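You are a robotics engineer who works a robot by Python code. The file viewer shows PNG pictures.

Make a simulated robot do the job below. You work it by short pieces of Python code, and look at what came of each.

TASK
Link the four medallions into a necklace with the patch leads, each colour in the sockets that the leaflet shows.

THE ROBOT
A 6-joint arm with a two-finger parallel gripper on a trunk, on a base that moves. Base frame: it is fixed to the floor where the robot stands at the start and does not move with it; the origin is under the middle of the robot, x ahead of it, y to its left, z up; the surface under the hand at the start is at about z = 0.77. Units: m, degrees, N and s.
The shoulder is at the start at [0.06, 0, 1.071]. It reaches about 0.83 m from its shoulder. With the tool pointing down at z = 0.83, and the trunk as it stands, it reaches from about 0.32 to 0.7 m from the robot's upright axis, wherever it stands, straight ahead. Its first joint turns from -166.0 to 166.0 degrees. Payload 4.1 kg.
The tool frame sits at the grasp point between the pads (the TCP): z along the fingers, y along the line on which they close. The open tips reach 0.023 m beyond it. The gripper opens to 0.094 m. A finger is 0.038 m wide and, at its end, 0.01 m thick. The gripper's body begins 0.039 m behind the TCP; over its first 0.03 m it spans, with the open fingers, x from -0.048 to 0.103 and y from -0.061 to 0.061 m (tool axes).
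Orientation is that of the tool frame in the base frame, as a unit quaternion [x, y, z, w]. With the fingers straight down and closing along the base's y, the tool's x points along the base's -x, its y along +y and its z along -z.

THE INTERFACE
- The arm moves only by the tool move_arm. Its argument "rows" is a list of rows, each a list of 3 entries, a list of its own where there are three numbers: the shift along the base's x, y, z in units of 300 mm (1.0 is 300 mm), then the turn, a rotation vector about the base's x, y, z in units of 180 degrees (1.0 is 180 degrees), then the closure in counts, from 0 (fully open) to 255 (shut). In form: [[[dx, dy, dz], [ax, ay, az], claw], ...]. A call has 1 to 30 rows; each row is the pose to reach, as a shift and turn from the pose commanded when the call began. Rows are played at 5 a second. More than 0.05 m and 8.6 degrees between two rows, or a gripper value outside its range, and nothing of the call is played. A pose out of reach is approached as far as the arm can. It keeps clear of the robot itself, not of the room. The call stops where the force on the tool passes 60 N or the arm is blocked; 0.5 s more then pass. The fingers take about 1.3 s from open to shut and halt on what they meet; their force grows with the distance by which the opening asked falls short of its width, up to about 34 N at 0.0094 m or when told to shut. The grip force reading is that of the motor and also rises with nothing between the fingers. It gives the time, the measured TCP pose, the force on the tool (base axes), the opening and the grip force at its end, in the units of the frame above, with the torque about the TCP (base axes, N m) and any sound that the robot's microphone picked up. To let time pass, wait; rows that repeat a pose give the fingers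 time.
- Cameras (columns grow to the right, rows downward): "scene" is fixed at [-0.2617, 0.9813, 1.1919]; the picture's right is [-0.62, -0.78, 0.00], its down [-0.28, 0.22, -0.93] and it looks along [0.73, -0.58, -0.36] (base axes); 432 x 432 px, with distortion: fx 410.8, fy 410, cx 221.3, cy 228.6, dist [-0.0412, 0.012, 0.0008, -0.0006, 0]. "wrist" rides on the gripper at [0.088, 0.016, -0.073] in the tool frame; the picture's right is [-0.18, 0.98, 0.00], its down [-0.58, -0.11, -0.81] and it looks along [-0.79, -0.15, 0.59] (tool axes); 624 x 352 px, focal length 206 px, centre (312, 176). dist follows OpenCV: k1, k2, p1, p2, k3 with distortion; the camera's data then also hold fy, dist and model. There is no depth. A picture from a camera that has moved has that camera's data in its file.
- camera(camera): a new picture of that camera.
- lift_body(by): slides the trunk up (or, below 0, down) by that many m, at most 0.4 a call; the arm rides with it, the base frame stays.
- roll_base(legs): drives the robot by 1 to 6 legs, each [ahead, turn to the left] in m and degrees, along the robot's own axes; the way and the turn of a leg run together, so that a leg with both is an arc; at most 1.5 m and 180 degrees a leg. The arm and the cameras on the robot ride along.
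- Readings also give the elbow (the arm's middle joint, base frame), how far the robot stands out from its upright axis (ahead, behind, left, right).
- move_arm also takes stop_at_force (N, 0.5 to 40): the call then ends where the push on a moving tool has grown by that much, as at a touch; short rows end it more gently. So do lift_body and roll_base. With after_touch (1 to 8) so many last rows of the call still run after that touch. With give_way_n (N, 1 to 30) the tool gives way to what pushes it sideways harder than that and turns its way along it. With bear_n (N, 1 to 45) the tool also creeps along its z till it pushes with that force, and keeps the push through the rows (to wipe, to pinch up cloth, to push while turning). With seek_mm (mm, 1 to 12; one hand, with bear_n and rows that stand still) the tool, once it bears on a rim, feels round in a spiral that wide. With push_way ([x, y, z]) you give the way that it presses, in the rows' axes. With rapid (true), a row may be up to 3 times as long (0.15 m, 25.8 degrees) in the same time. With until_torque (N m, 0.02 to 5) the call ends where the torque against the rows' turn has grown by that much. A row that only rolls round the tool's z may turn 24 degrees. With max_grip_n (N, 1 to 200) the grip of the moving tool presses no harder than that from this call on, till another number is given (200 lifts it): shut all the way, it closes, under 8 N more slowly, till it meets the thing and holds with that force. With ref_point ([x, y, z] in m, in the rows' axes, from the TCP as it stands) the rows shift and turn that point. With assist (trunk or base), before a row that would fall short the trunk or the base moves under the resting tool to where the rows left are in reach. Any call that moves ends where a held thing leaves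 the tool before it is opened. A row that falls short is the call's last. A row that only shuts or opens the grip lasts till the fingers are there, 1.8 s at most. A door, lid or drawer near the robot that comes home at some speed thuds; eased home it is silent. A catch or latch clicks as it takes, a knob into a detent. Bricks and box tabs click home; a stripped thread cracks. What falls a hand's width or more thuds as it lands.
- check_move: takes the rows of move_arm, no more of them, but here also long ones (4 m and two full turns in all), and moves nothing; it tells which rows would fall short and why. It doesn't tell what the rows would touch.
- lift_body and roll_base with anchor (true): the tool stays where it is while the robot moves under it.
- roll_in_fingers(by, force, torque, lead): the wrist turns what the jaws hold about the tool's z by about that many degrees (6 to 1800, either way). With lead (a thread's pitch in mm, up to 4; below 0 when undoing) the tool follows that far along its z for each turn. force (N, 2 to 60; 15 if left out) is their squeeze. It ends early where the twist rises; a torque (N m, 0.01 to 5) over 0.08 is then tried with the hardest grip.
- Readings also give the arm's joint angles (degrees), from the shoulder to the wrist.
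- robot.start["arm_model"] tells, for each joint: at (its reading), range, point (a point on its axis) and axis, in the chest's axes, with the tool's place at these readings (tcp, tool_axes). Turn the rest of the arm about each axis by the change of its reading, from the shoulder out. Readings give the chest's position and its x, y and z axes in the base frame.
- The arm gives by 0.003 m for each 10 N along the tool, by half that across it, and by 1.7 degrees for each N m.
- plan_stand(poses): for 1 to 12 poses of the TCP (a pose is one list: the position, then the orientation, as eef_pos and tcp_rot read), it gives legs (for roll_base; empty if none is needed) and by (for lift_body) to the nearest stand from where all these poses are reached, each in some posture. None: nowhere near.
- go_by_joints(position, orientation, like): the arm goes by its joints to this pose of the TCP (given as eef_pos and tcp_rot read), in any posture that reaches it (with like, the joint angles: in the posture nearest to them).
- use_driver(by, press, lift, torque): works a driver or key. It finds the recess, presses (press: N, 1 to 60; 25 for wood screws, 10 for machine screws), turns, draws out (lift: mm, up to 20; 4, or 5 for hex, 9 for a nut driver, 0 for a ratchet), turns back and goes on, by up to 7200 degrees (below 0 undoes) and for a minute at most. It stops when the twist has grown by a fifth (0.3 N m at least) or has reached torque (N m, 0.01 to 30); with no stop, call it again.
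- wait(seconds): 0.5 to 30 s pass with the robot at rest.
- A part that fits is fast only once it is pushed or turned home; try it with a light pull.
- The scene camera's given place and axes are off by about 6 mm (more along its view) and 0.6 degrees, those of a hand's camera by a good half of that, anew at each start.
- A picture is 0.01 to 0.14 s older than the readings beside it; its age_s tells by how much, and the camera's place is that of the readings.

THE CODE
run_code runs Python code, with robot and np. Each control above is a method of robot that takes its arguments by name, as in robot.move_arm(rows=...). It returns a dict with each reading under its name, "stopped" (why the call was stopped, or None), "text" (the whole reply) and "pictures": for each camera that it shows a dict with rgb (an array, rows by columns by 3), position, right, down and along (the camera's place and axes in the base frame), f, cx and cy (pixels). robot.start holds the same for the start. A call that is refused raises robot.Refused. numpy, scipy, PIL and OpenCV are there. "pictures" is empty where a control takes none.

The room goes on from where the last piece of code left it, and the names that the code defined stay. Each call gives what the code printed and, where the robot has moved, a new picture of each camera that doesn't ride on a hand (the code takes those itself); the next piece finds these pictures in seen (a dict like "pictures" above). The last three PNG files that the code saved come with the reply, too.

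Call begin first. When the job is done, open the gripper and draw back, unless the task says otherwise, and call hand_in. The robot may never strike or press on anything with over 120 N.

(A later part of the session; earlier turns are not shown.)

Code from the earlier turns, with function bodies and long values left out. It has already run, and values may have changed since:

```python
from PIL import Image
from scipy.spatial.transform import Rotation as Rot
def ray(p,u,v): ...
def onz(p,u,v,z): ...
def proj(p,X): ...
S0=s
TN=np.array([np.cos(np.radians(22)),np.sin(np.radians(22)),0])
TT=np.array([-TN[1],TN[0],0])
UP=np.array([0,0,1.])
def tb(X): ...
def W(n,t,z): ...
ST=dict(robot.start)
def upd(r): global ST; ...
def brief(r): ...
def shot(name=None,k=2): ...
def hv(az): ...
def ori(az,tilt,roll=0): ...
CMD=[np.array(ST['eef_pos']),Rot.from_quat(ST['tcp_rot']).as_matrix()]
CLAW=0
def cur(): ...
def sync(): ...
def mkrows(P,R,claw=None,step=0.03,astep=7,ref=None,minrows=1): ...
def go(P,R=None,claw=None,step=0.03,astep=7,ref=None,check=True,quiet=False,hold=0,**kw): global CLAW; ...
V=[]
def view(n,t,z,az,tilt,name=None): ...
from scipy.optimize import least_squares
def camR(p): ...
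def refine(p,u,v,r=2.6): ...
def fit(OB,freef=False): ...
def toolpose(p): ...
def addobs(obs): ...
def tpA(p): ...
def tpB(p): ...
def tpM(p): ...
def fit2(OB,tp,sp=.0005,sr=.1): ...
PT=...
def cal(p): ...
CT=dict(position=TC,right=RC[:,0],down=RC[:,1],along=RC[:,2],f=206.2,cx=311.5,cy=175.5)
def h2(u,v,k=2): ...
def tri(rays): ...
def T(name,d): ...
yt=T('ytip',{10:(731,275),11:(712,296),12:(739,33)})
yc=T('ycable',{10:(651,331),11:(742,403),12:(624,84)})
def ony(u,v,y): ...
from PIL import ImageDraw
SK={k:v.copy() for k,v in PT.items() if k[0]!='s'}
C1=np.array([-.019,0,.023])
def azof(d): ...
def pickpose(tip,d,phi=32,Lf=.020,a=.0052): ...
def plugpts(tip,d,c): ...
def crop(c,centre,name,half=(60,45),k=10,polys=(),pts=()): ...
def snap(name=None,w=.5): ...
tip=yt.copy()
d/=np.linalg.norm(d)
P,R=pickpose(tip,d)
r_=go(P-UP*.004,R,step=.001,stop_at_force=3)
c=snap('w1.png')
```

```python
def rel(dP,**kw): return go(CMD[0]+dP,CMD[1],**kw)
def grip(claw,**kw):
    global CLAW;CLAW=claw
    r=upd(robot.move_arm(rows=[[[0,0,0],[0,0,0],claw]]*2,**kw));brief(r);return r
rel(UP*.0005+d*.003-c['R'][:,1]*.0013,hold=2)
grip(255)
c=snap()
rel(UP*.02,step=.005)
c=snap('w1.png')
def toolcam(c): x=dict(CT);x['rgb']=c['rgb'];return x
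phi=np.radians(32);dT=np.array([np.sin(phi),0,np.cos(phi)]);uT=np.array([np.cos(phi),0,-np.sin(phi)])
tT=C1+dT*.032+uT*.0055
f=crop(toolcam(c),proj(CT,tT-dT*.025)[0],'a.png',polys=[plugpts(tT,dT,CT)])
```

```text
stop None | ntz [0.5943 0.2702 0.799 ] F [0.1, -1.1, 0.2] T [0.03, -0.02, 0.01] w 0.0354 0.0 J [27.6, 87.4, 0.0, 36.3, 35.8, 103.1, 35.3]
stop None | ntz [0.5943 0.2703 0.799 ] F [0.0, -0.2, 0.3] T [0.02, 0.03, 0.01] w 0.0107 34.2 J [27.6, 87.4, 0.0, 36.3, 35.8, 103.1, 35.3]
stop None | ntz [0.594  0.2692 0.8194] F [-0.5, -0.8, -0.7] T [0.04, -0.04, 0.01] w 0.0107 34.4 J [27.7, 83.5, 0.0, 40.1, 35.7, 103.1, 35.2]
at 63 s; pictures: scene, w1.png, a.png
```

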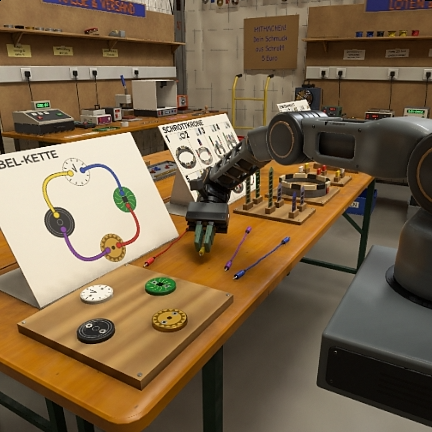

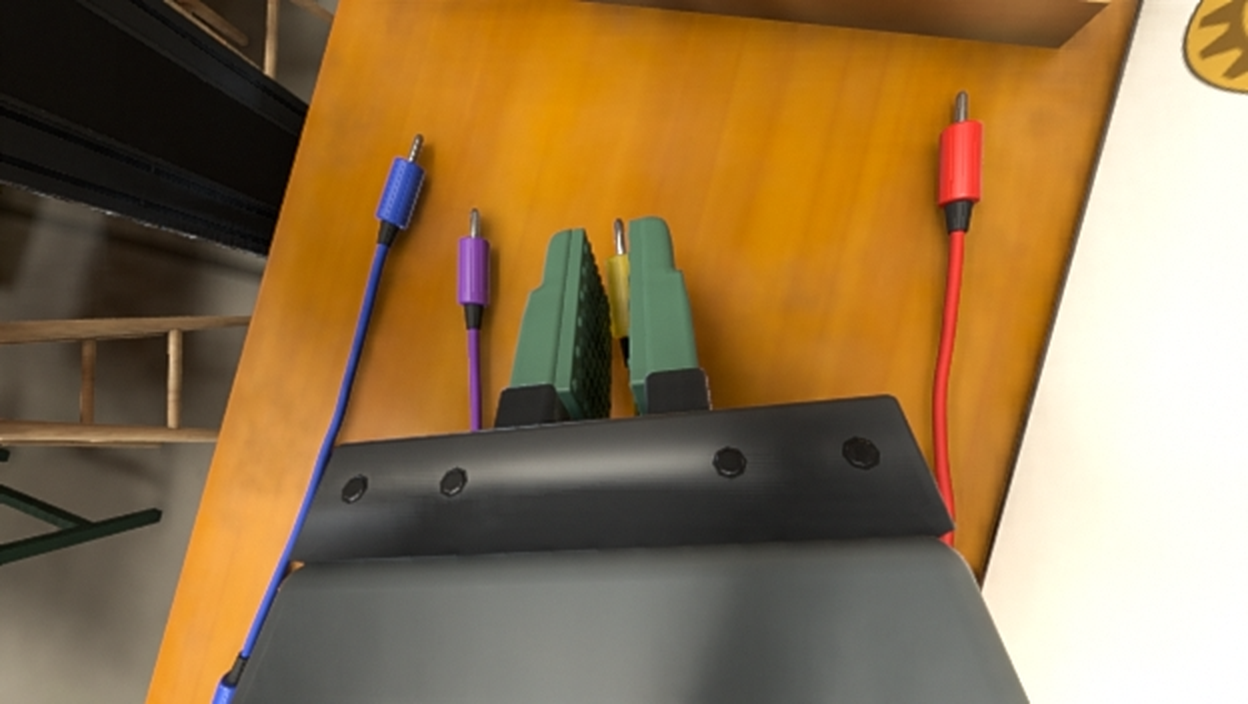

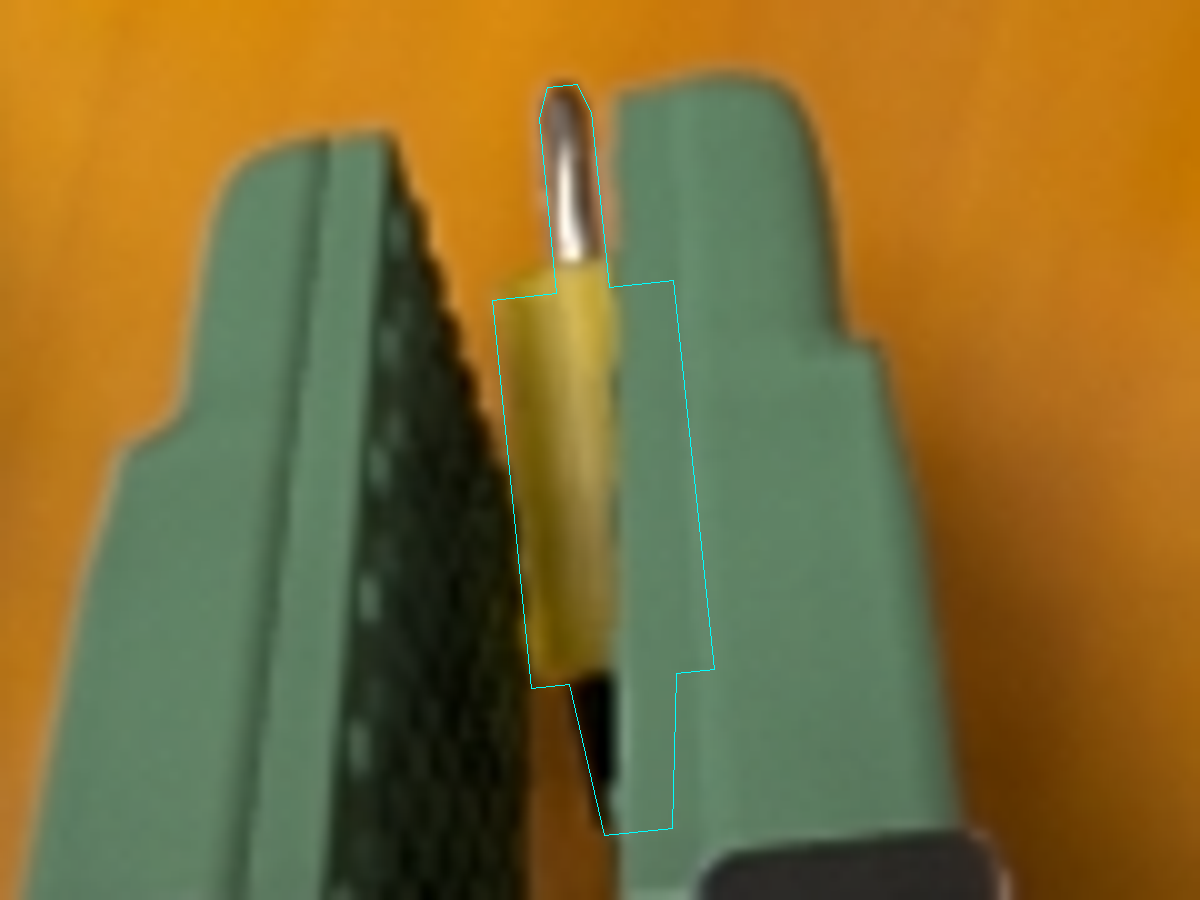

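```python
def scene(name='s.png',box=None,k=4):
    p=robot.camera(camera='scene')['pictures']['scene']
    box=box or (10,130,310,400)
    Image.fromarray(p['rgb']).crop(box).resize(((box[2]-box[0])*k,(box[3]-box[1])*k),Image.BICUBIC).save(name);return p
def goT(X,R,**kw): return go(X-R@tT,R,ref=tT,**kw)
goT(W(.58,.35,.87),ori(108,30),step=.015,astep=4)
scene('s1.png')
goT(W(.58,.42,.86),ori(100,-32),step=.015,astep=4)
c=snap('w1.png');scene('s2.png')
```

```text
stop None | ntz [0.5883 0.3238 0.9096] F [0.1, -0.3, 0.1] T [0.0, 0.0, -0.01] w 0.0107 34.0 J [18.8, 49.3, 0.0, 80.1, 25.2, 71.8, 39.9]
stop None | ntz [0.5759 0.4419 0.9027] F [0.1, 0.0, -0.1] T [0.02, 0.03, -0.04] w 0.0107 33.7 J [-14.6, 39.7, 0.0, 100.2, -42.1, 51.2, 124.3]
at 70 s; pictures: scene, s1.png, w1.png, s2.png
```

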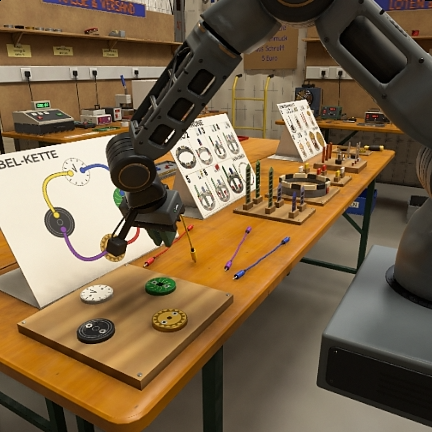

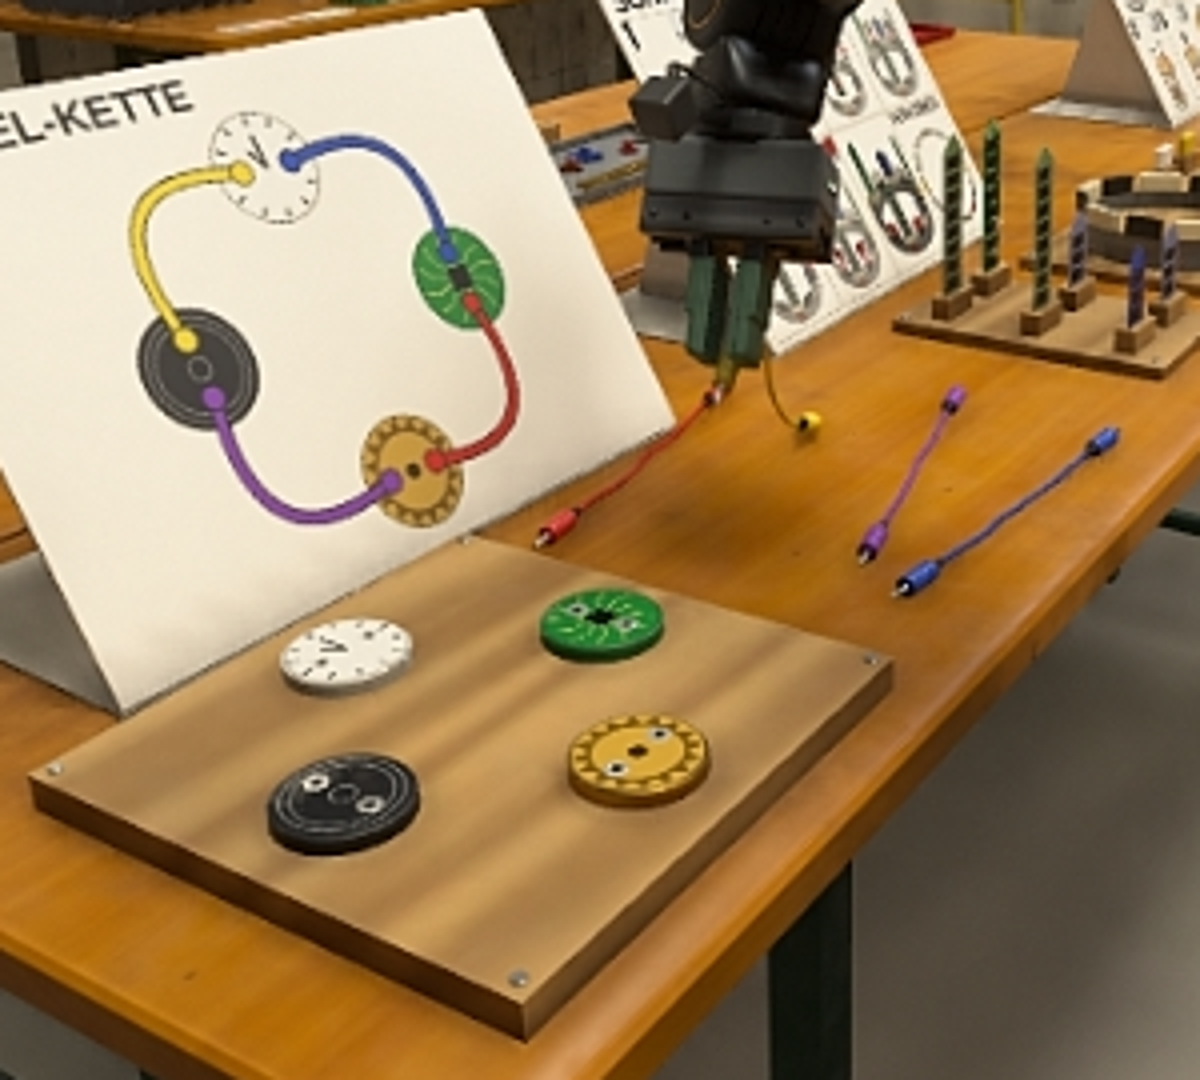

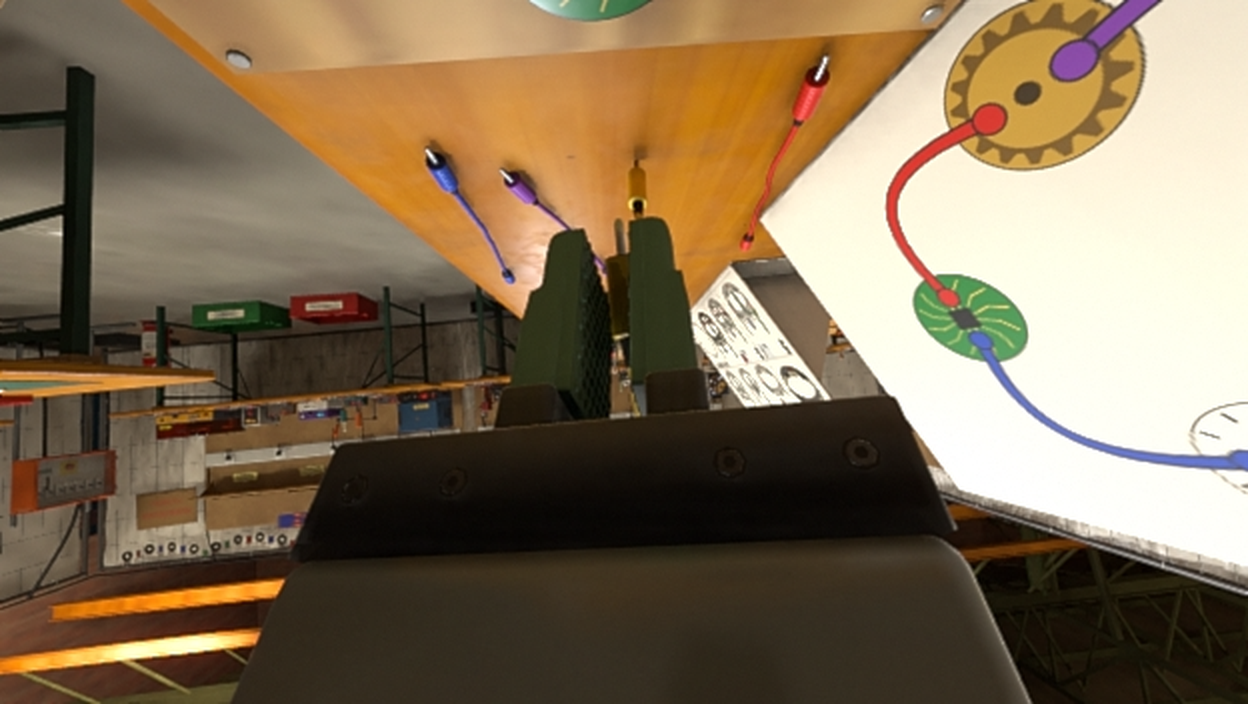

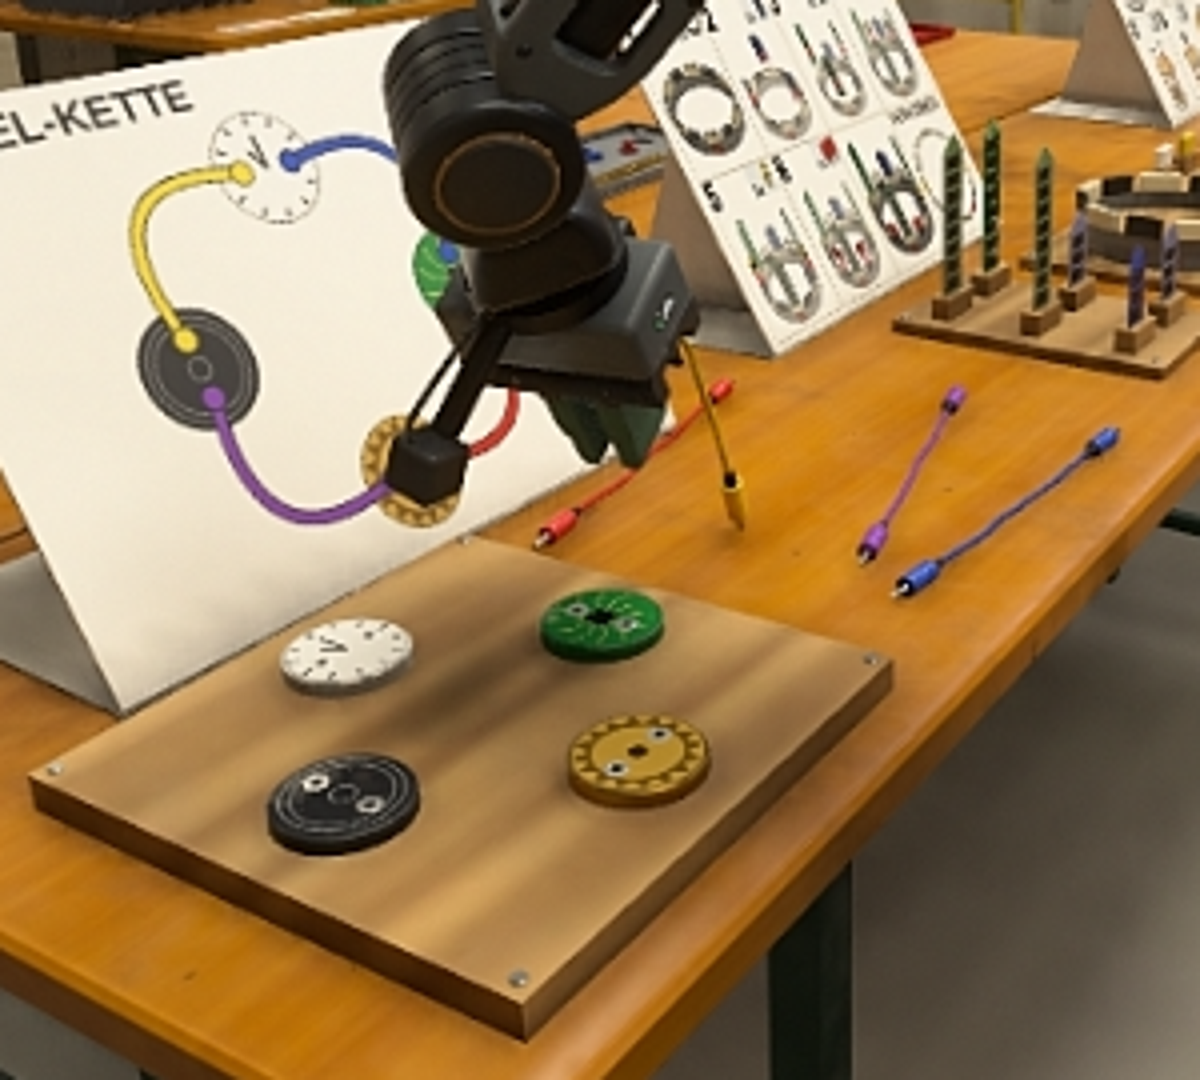

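```python
sobs=dict(WL=(303,355),WR=(422,288),GF=(942,224),GN=(1068,261),KF=(291,655),KN=(426,709),OL=(1042,621),OR=(1148,534))
sobs={k:((u+.5)/10-.5+60,(v+.5)/10-.5+260) for k,(u,v) in sobs.items()}
X3=[SK[k] for k in sobs];U2=list(sobs.values())
for k,uv in dict(sFL=(71,968),sNL=(419,1124),sNR=(684,885),sFR=(380,794)).items(): X3.append(PT[k]);U2.append(h2(*uv,3))
for X,uv in [(W(.4825,.3349,.7765),(700,837)),(W(.5157,.3076,.7765),(674,811)),(W(.6829,.3798,.7765),(431,800)),(W(.6882,-.0554,.7705),(699,638)),(W(.4821,-.0573,.7705),(903,673))]: X3.append(X);U2.append(h2(*uv,3))
X3=np.array(X3);U2=np.array(U2)
def scam(x,rgb=None):
    M=camR(S0)@Rot.from_rotvec(x[:3]).as_matrix();q=dict(S0);q.update(position=S0['position']+x[3:6],right=M[:,0],down=M[:,1],along=M[:,2])
    if rgb is not None:q['rgb']=rgb
    return q
wt=np.r_[np.ones(8)*5,np.ones(4)*3,np.ones(5)][:,None]
rs=least_squares(lambda x:np.r_[((proj(scam(x),X3)-U2)*wt).ravel(),x[:3]/.01,x[3:]/.008],np.zeros(6));XS=rs.x
print(np.degrees(XS[:3]),XS[3:],(proj(scam(XS),X3)-U2).round(1).tolist())
def sc(): return scam(XS,robot.camera(camera='scene')['pictures']['scene']['rgb'])
s2=sc()
print('hang tip',tb(tri([ray(s2,*(np.array(h2(741,531,4))+[10,130])),ray(c,*h2(637,159))])[0]))
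Rins=ori(90,-32)
goT(SK['WL']+UP*.08,Rins,step=.012,astep=4)
goT(SK['WL']+UP*.03,Rins,step=.006,astep=4)
c=snap('w1.png');scene('s2.png')
```

```text
[-0.04982038  0.2470821   0.04850514] [ 0.00179751  0.00396695 -0.00891023] [[0.3, 0.2], [0.2, -0.0], [0.3, -0.0], [-0.1, 0.0], [-0.1, 0.1], [-0.2, 0.2], [-0.0, 0.0], [0.1, 0.1], [-0.1, -0.9], [-0.1, 0.2], [-0.0, -0.9], [-0.6, 0.2], [-0.4, -0.1], [0.7, -0.1], [0.3, -0.5], [0.4, 0.6], [-3.9, 0.2]]
hang tip [0.60185843 0.29561393 0.76887244]
stop None | ntz [0.6632 0.5763 0.9181] F [-0.3, 0.1, -0.6] T [0.04, 0.01, 0.02] w 0.0107 33.8 J [-24.6, 63.7, 0.0, 51.1, -29.1, 80.8, 123.0]
stop None | ntz [0.6621 0.5759 0.8663] F [-0.1, -0.1, -0.6] T [0.01, -0.02, 0.01] w 0.0107 33.7 J [-24.5, 68.5, 0.0, 51.1, -29.6, 76.6, 125.3]
at 76 s; pictures: scene, w1.png, s2.png
```

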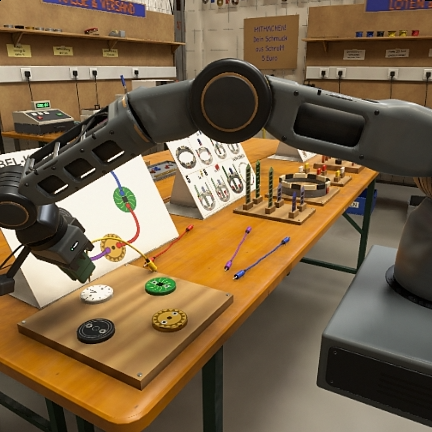

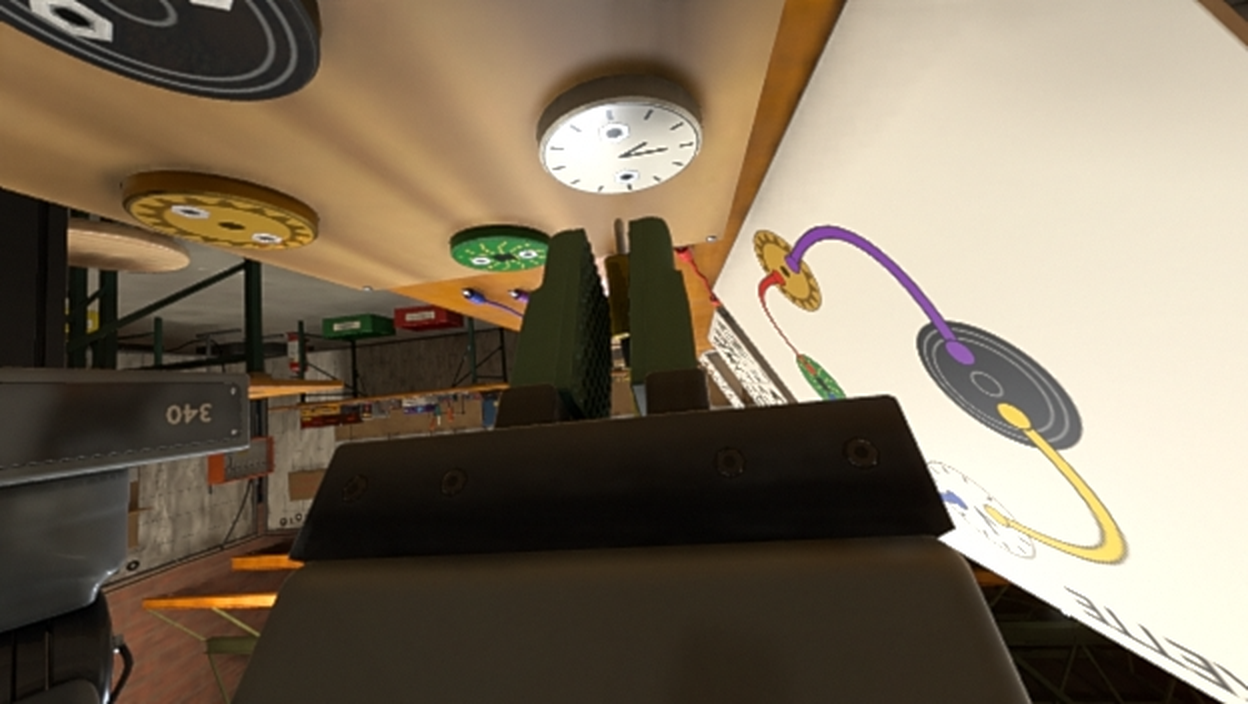

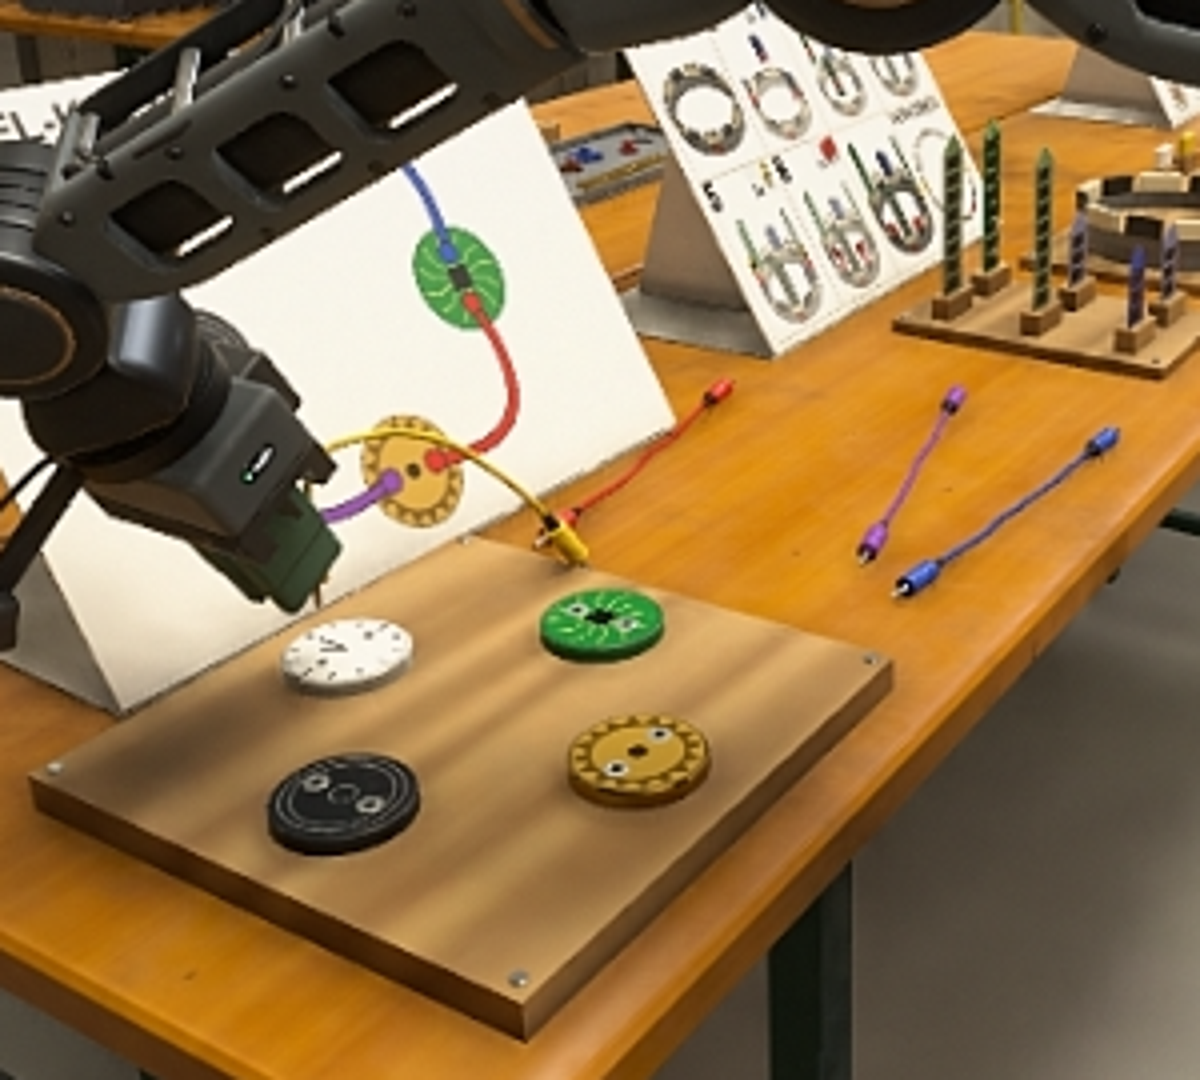

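```python
def aim(key,name='a.png',r=2.2):
    c=snap()
    uv=proj(c,SK[key])[0];uv2=np.array(refine(c,*uv,r))
    X=onz(c,*uv2,.7955);tipw=c['P']+c['R']@tT;h=c['R']@uT;y=c['R'][:,1]
    print('hole px pred',uv.round(1),'seen',uv2.round(1),'| seen-model: h %.1f y %.1f'%((X-SK[key])@h*1e3,(X-SK[key])@y*1e3),'| tip-model: h %.1f y %.1f z %.1f'%((tipw-SK[key])@h*1e3,(tipw-SK[key])@y*1e3,(tipw-SK[key])[2]*1e3),'axis',tb(c['R']@dT).round(3))
    dn=c['R']@dT
    crop(c,uv+[0,8],name,half=(40,30),k=14,polys=[plugpts(tipw,dn,c)],pts=[X,tipw+dn*(tipw[2]-.7955)])
    return c,X,tipw
goT(SK['WL']+UP*.012,Rins,step=.006)
c,X,tw=aim('WL','a.png')
goT(SK['WL']+UP*.005,Rins,step=.003)
c,X,tw=aim('WL','b.png')
s2=sc();f=crop(s2,proj(s2,SK['WL'])[0]+[0,-10],'s.png',half=(30,25),k=16,polys=[plugpts(tw,c['R']@dT,s2)],pts=[SK['WL']])
```

```text
stop None | ntz [0.6628 0.5773 0.8506] F [0.1, -0.3, 0.7] T [-0.01, 0.03, -0.01] w 0.0107 33.3 J [-24.6, 70.9, 0.0, 49.3, -29.6, 76.0, 125.7]
hole px pred [307.9  89.8] seen [307.8  91.1] | seen-model: h -1.7 y -0.3 | tip-model: h 0.5 y -0.7 z 13.6 axis [-0.001  0.006 -1.   ]
stop None | ntz [0.6632 0.5776 0.8428] F [-0.1, -0.6, -0.4] T [0.01, 0.02, 0.03] w 0.0107 34.0 J [-24.6, 71.7, 0.0, 48.9, -29.7, 75.6, 125.9]
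hole px pred [308.9  99.7] seen [309.  100.2] | seen-model: h -0.7 y -0.1 | tip-model: h 0.3 y -0.7 z 6.6 axis [-0.001  0.005 -1.   ]
at 79 s; pictures: scene, a.png, b.png, s.png
```

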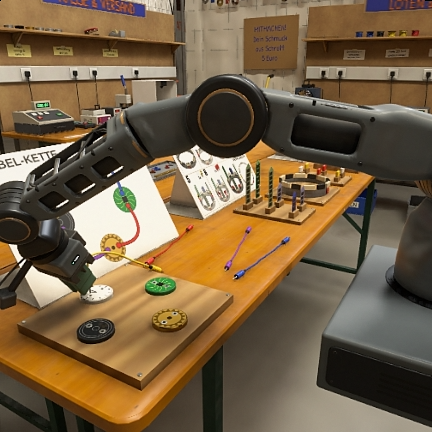

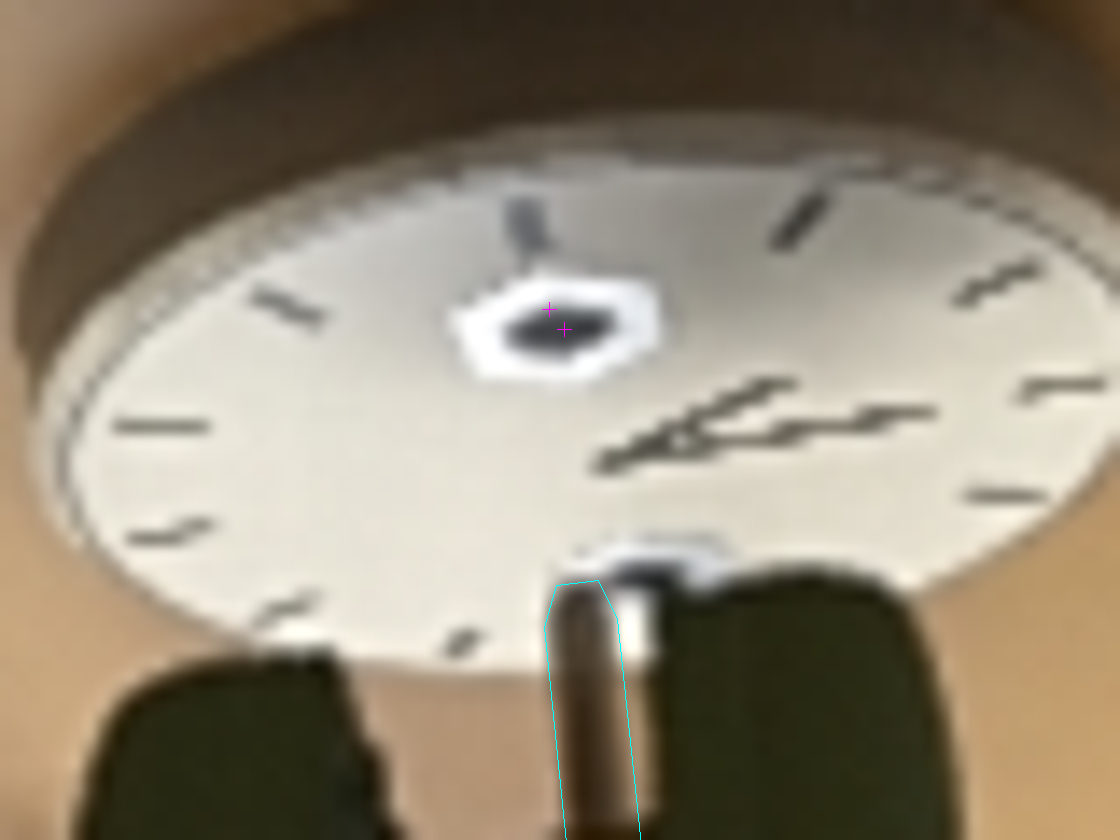

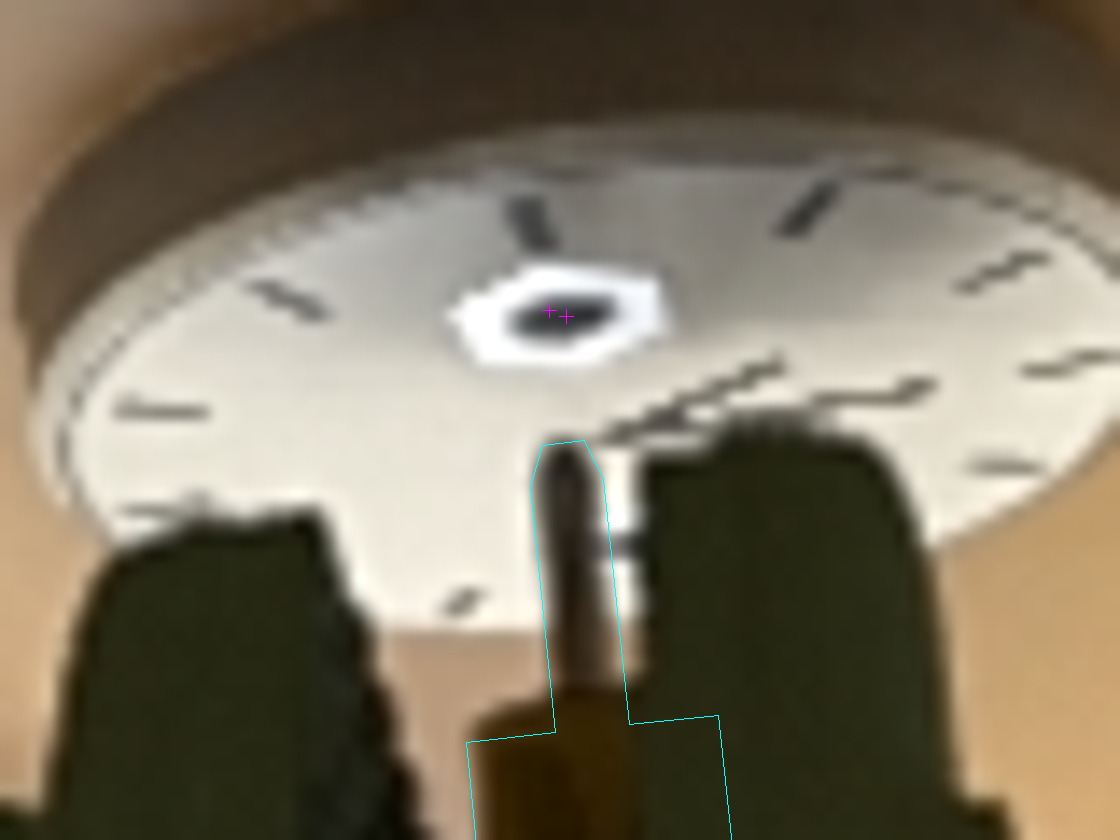

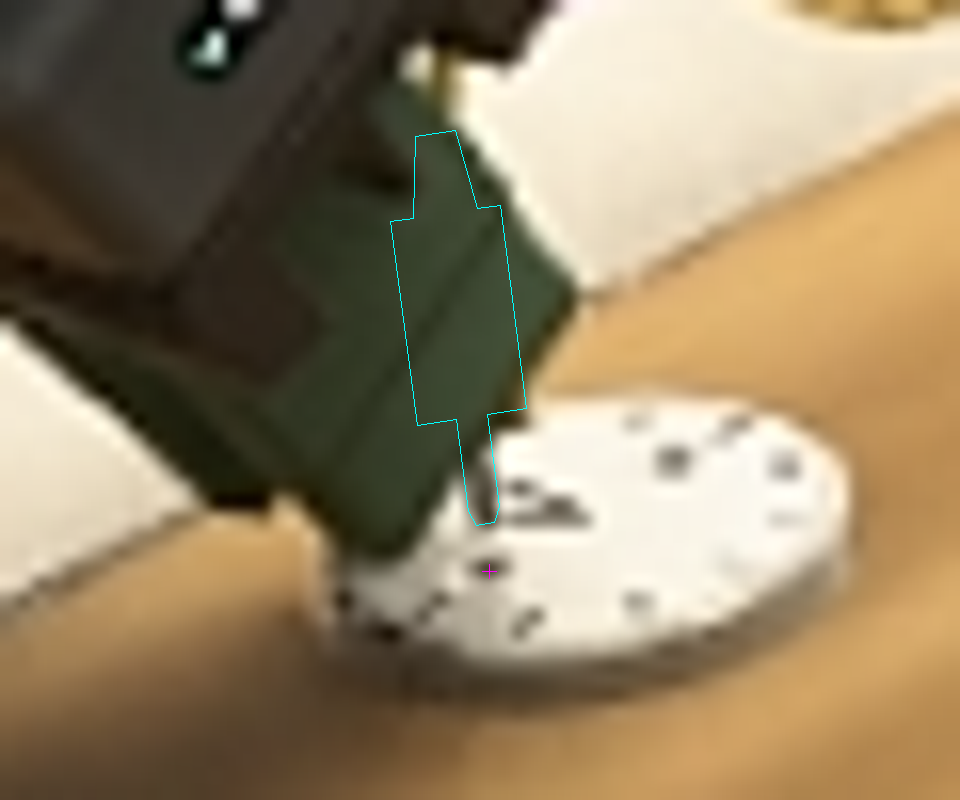

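```python
def tipz(): P,R=cur();return (P+R@tT)[2]-.7955
def extra(r):
    for l in r['text'].split('\n'):
        if not l.startswith(('clock','eef_pos','tcp_rot','wrist_force','torque','width','gripper_force','joint','elbow','trunk','robot x','stands','chest')):print('   >',l)
rel(c['R'][:,1]*.0007-c['R']@uT*.0005-UP*.003,hold=1)
r_=rel(-UP*.012,step=.001,stop_at_force=5);extra(r_);print('tip z',tipz())
c,X,tw=aim('WL','b.png')
```

```text
stop None | ntz [0.6643 0.5766 0.8395] F [0.4, -0.5, -0.6] T [-0.02, -0.02, -0.04] w 0.0107 34.1 J [-24.5, 72.2, 0.0, 48.6, -29.7, 75.5, 125.9]
stop stopped in row 11: the force on the tool changed by as much as was asked; the commanded pose now lies on the row's line, as far along as the tool got | ntz [0.6635 0.5766 0.8314] F [0.2, -0.3, 0.2] T [-0.02, -0.03, 0.01] w 0.0107 34.2 J [-24.6, 73.7, 0.0, 47.1, -29.8, 75.9, 126.0]
   > stopped in row 11: the force on the tool changed by as much as was asked; the commanded pose now lies on the row's line, as far along as the tool got
tip z -0.005459474060853009
hole px pred [309.3 115.5] seen [309.1 116.7] | seen-model: h -2.1 y -0.4 | tip-model: h -0.3 y 0.1 z -4.5 axis [-0.003 -0.003 -1.   ]
at 83 s; pictures: scene, b.png
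```

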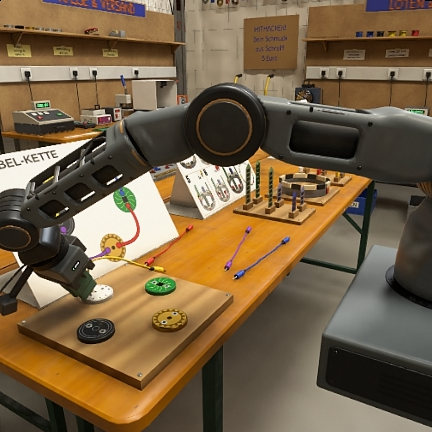

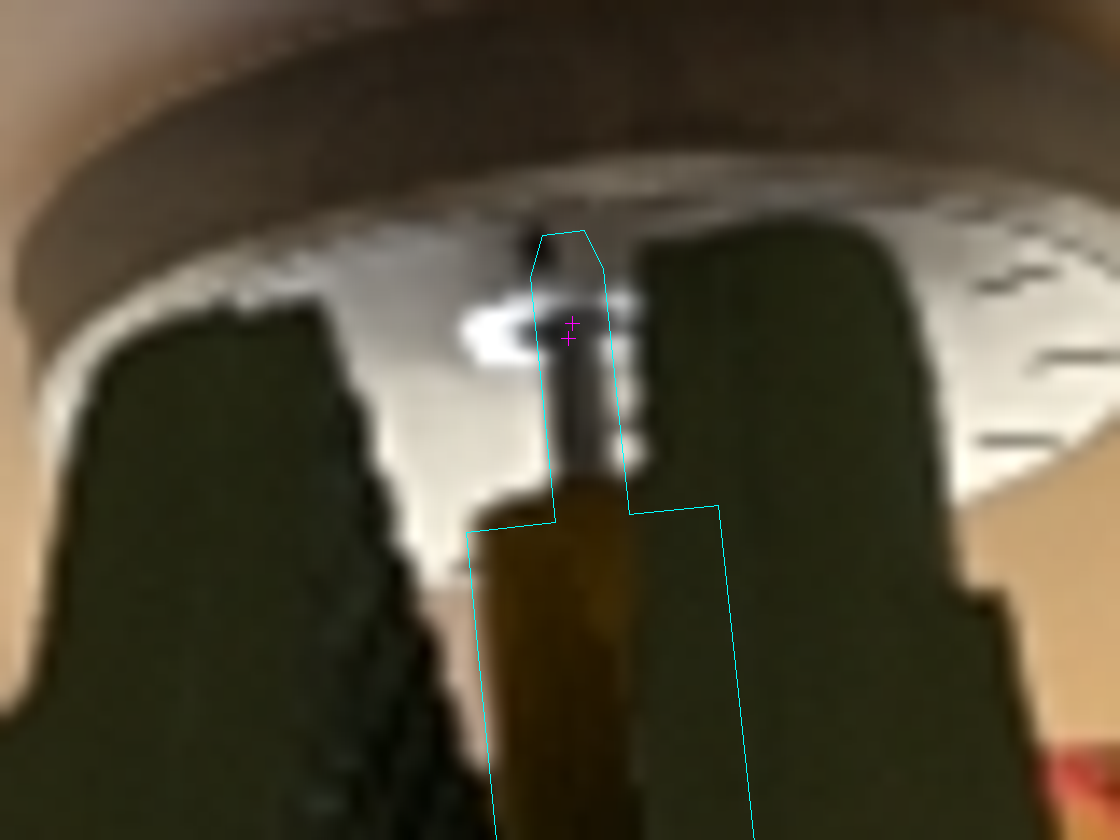

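```python
r_=rel(-UP*.014,step=.001,stop_at_force=18);extra(r_);print('tip z',tipz())
c,X,tw=aim('WL','b.png');brief(ST);extra(ST)
s2=sc();f=crop(s2,proj(s2,SK['WL'])[0]+[0,-10],'s.png',half=(30,25),k=16,pts=[SK['WL']])
```

```text
stop None | ntz [0.6641 0.5773 0.8237] F [-2.8, -0.5, 10.8] T [-0.22, -0.03, -0.03] w 0.0107 34.3 J [-24.5, 75.5, 0.0, 45.4, -29.8, 75.9, 126.0]
   > heard: snap
tip z -0.01317800407272307
hole px pred [309.5 128.5] seen [310.1 129.5] | seen-model: h -2.4 y 0.0 | tip-model: h -0.7 y 0.7 z -13.3 axis [-0.004 -0.004 -1.   ]
stop None | ntz [0.6641 0.5773 0.8236] F [-2.6, -1.1, 10.7] T [-0.27, 0.0, -0.07] w 0.0107 33.9 J [-24.5, 75.5, 0.0, 45.4, -29.9, 76.0, 126.1]
   > mean force: [-2.46, -0.87, 10.58]
at 87 s; pictures: scene, b.png, s.png
```

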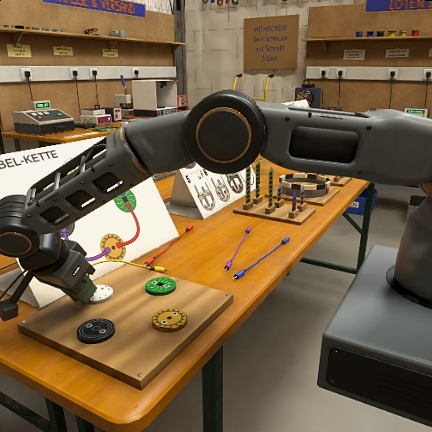

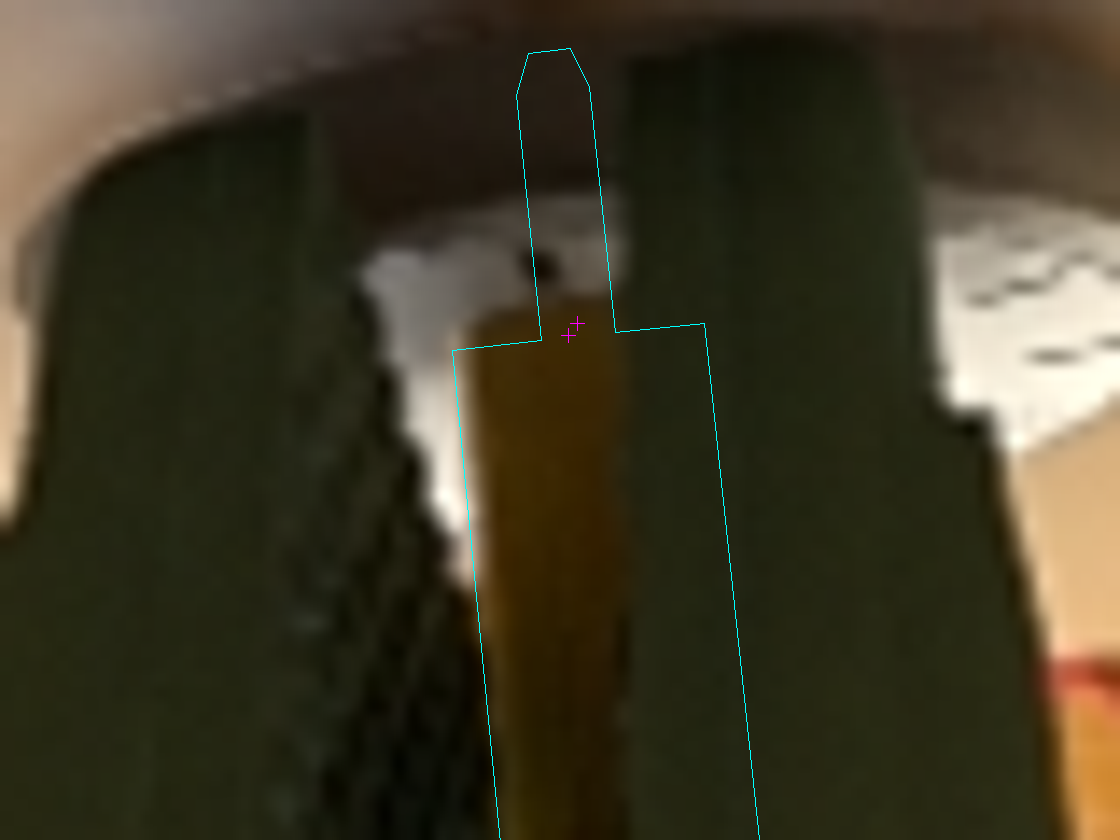

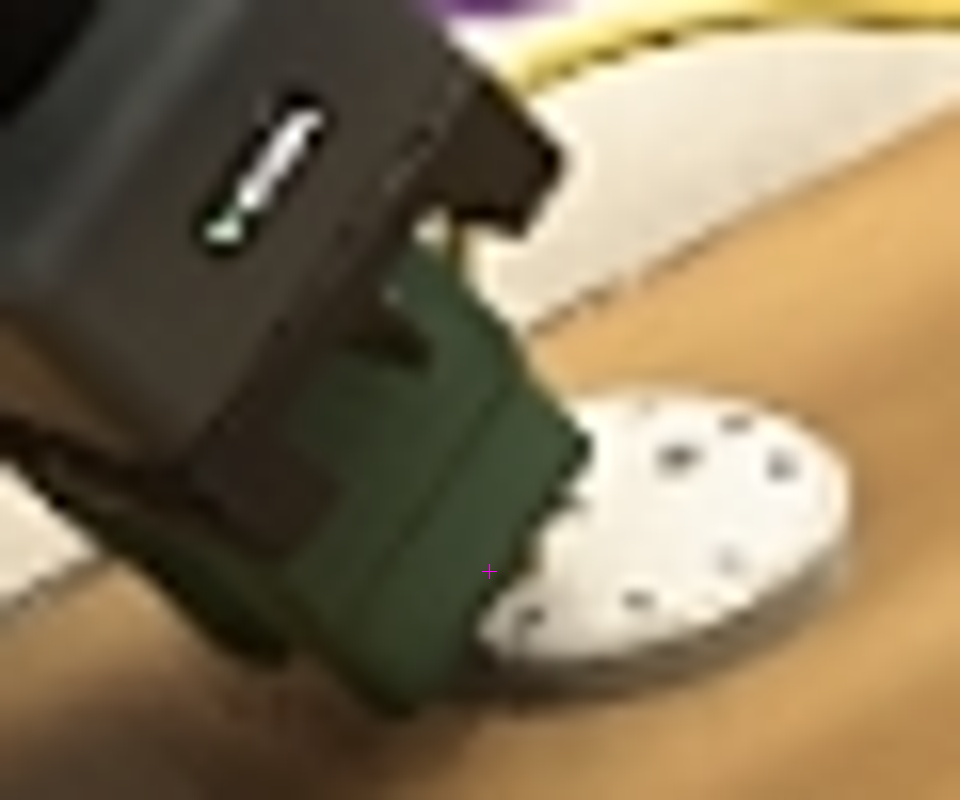

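```python
for i in range(9):
    r_=rel(UP*.001,hold=3,quiet=True,check=False);F=r_.get('mean force',r_['wrist_force']);print(i,round(tipz()*1e3,2),F,r_['stopped']);
    if 'heard' in r_:print(r_['heard'])
    if F[2]<-1.5:break
```

```text
0 -13.27 [-2.37, -0.54, 10.54] None
1 -13.21 [-1.91, -0.06, 8.26] None
2 -13.21 [-1.74, -0.22, 6.14] None
3 -13.23 [-0.51, 1.03, 4.09] None
4 -13.28 [-0.3, 2.25, 1.78] None
5 -13.04 [-0.83, 2.18, 0.0] None
6 -13.24 [-1.3, 2.69, -0.09] None
7 -11.11 [-1.83, 2.09, -1.2] None
8 -11.01 [-1.8, 2.19, -1.13] None
at 95 s; pictures: scene
```

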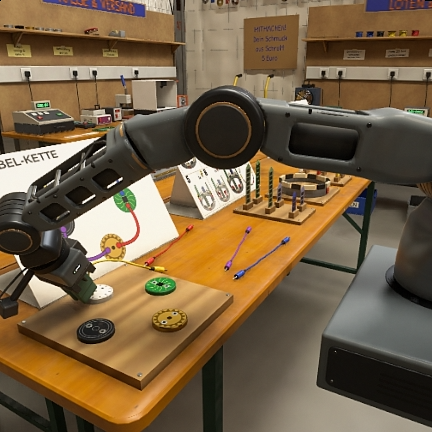

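```python
c,X,tw=aim('WL','b.png');brief(ST);extra(ST)
s2=sc();f=crop(s2,proj(s2,SK['WL'])[0]+[0,-10],'s.png',half=(30,25),k=16,pts=[SK['WL'],SK['WR']])
```

```text
hole px pred [309.4 125.3] seen [308.8 125.7] | seen-model: h -0.6 y -0.5 | tip-model: h -1.0 y 0.6 z -11.3 axis [-0.005  0.008 -1.   ]
stop None | ntz [0.6653 0.5768 0.8261] F [-0.8, 2.1, -1.2] T [0.12, 0.11, -0.07] w 0.0107 34.1 J [-24.4, 74.4, 0.0, 46.9, -29.5, 75.1, 125.9]
   > mean force: [-1.73, 1.69, -1.04]
at 96 s; pictures: scene, b.png, s.png
```

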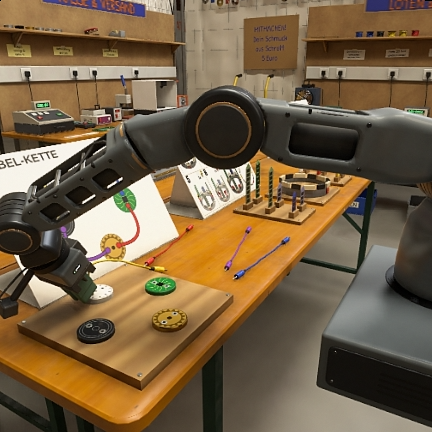

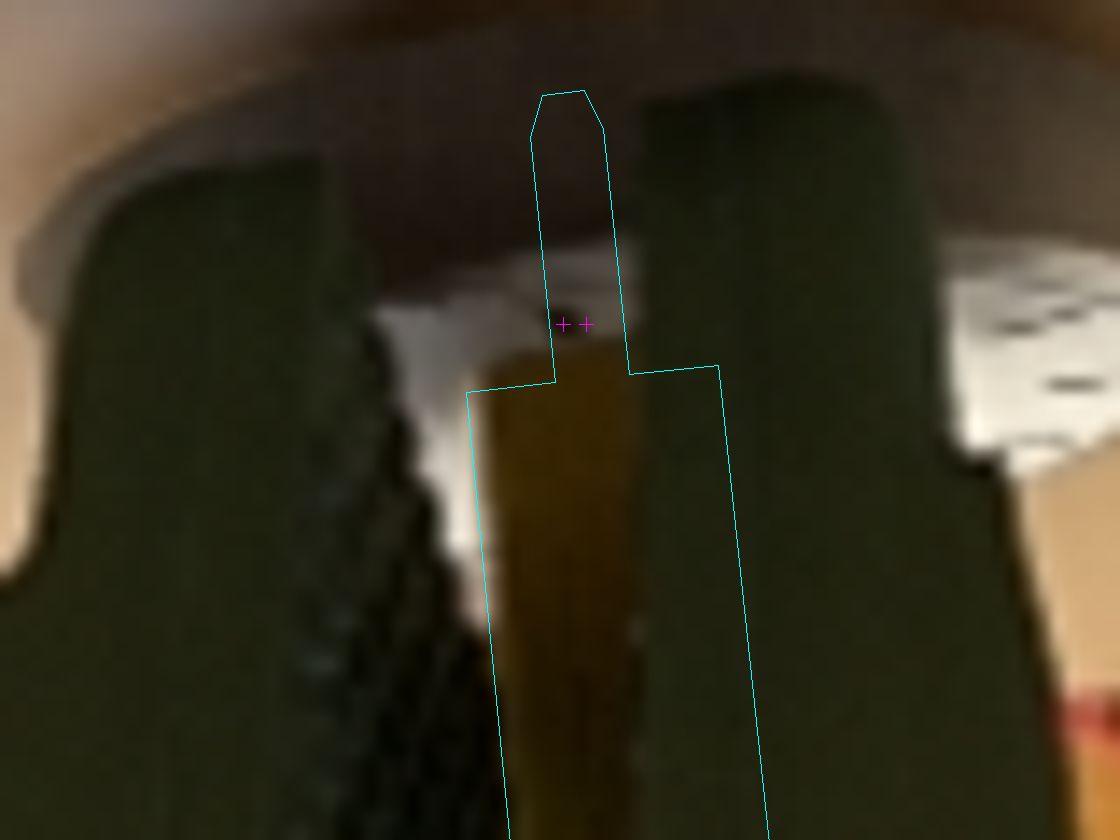

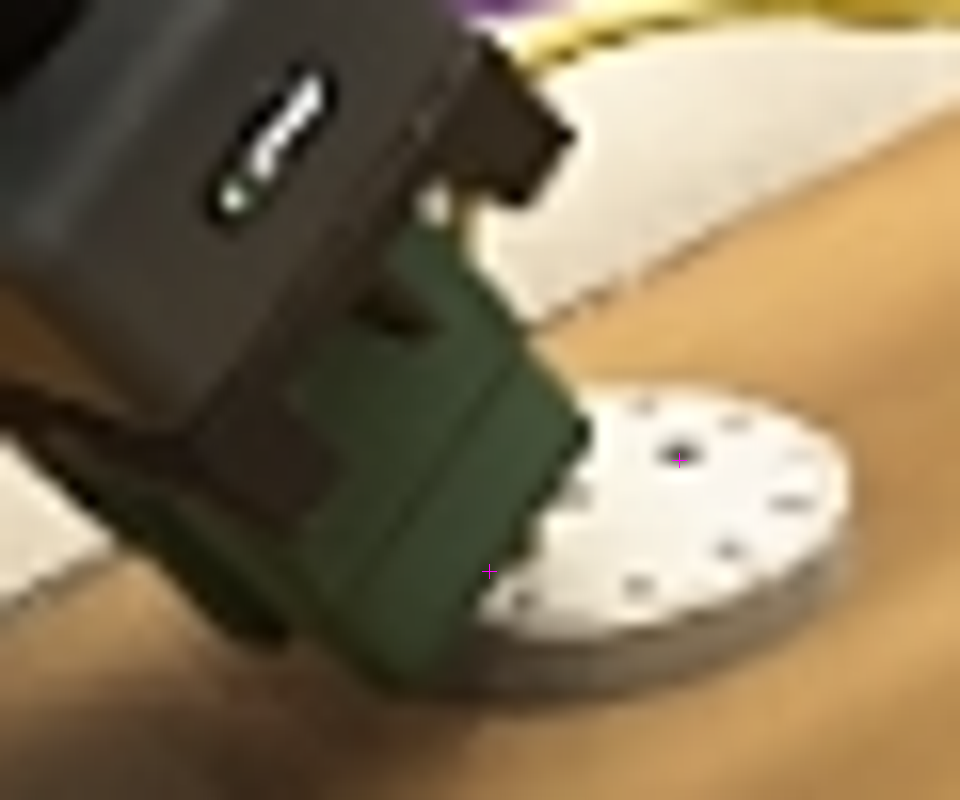

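```python
r_=rel(-UP*.006,step=.001,hold=3);print(tipz());extra(r_)
r_=rel(UP*.002,step=.001,hold=3);print(tipz())
grip(195)
h=hv(90)
rel(UP*.008+h*.012,step=.004)
rel(UP*.02+h*.03,step=.006)
c=snap('w1.png');scene('s2.png')
```

```text
stop None | ntz [0.6647 0.5765 0.8227] F [-1.9, 0.6, 6.1] T [-0.08, 0.05, -0.06] w 0.0107 34.3 J [-24.5, 75.0, 0.0, 46.3, -29.8, 75.3, 126.2]
-0.01426727166978714
   > mean force: [-2.38, 1.43, 6.56]
stop None | ntz [0.6648 0.5764 0.8228] F [-2.7, 1.3, 3.4] T [-0.02, 0.02, -0.09] w 0.0107 34.2 J [-24.4, 74.8, 0.0, 46.5, -29.7, 75.2, 126.1]
-0.014213622055287867
stop None | ntz [0.6653 0.5763 0.8223] F [-0.3, 0.4, 0.9] T [0.02, 0.0, -0.02] w 0.0214 0.0 J [-24.5, 74.9, 0.0, 46.5, -29.7, 75.2, 126.2]
stop None | ntz [0.6642 0.5873 0.8301] F [0.7, 0.4, 0.6] T [-0.01, -0.03, -0.04] w 0.0214 0.1 J [-25.5, 75.2, 0.0, 44.4, -29.2, 77.1, 126.0]
stop None | ntz [0.6648 0.6191 0.8495] F [-0.9, -0.2, -0.1] T [-0.03, 0.02, -0.01] w 0.0214 0.0 J [-27.9, 77.8, 0.0, 35.8, -27.9, 83.5, 125.1]
at 103 s; pictures: scene, w1.png, s2.png
```

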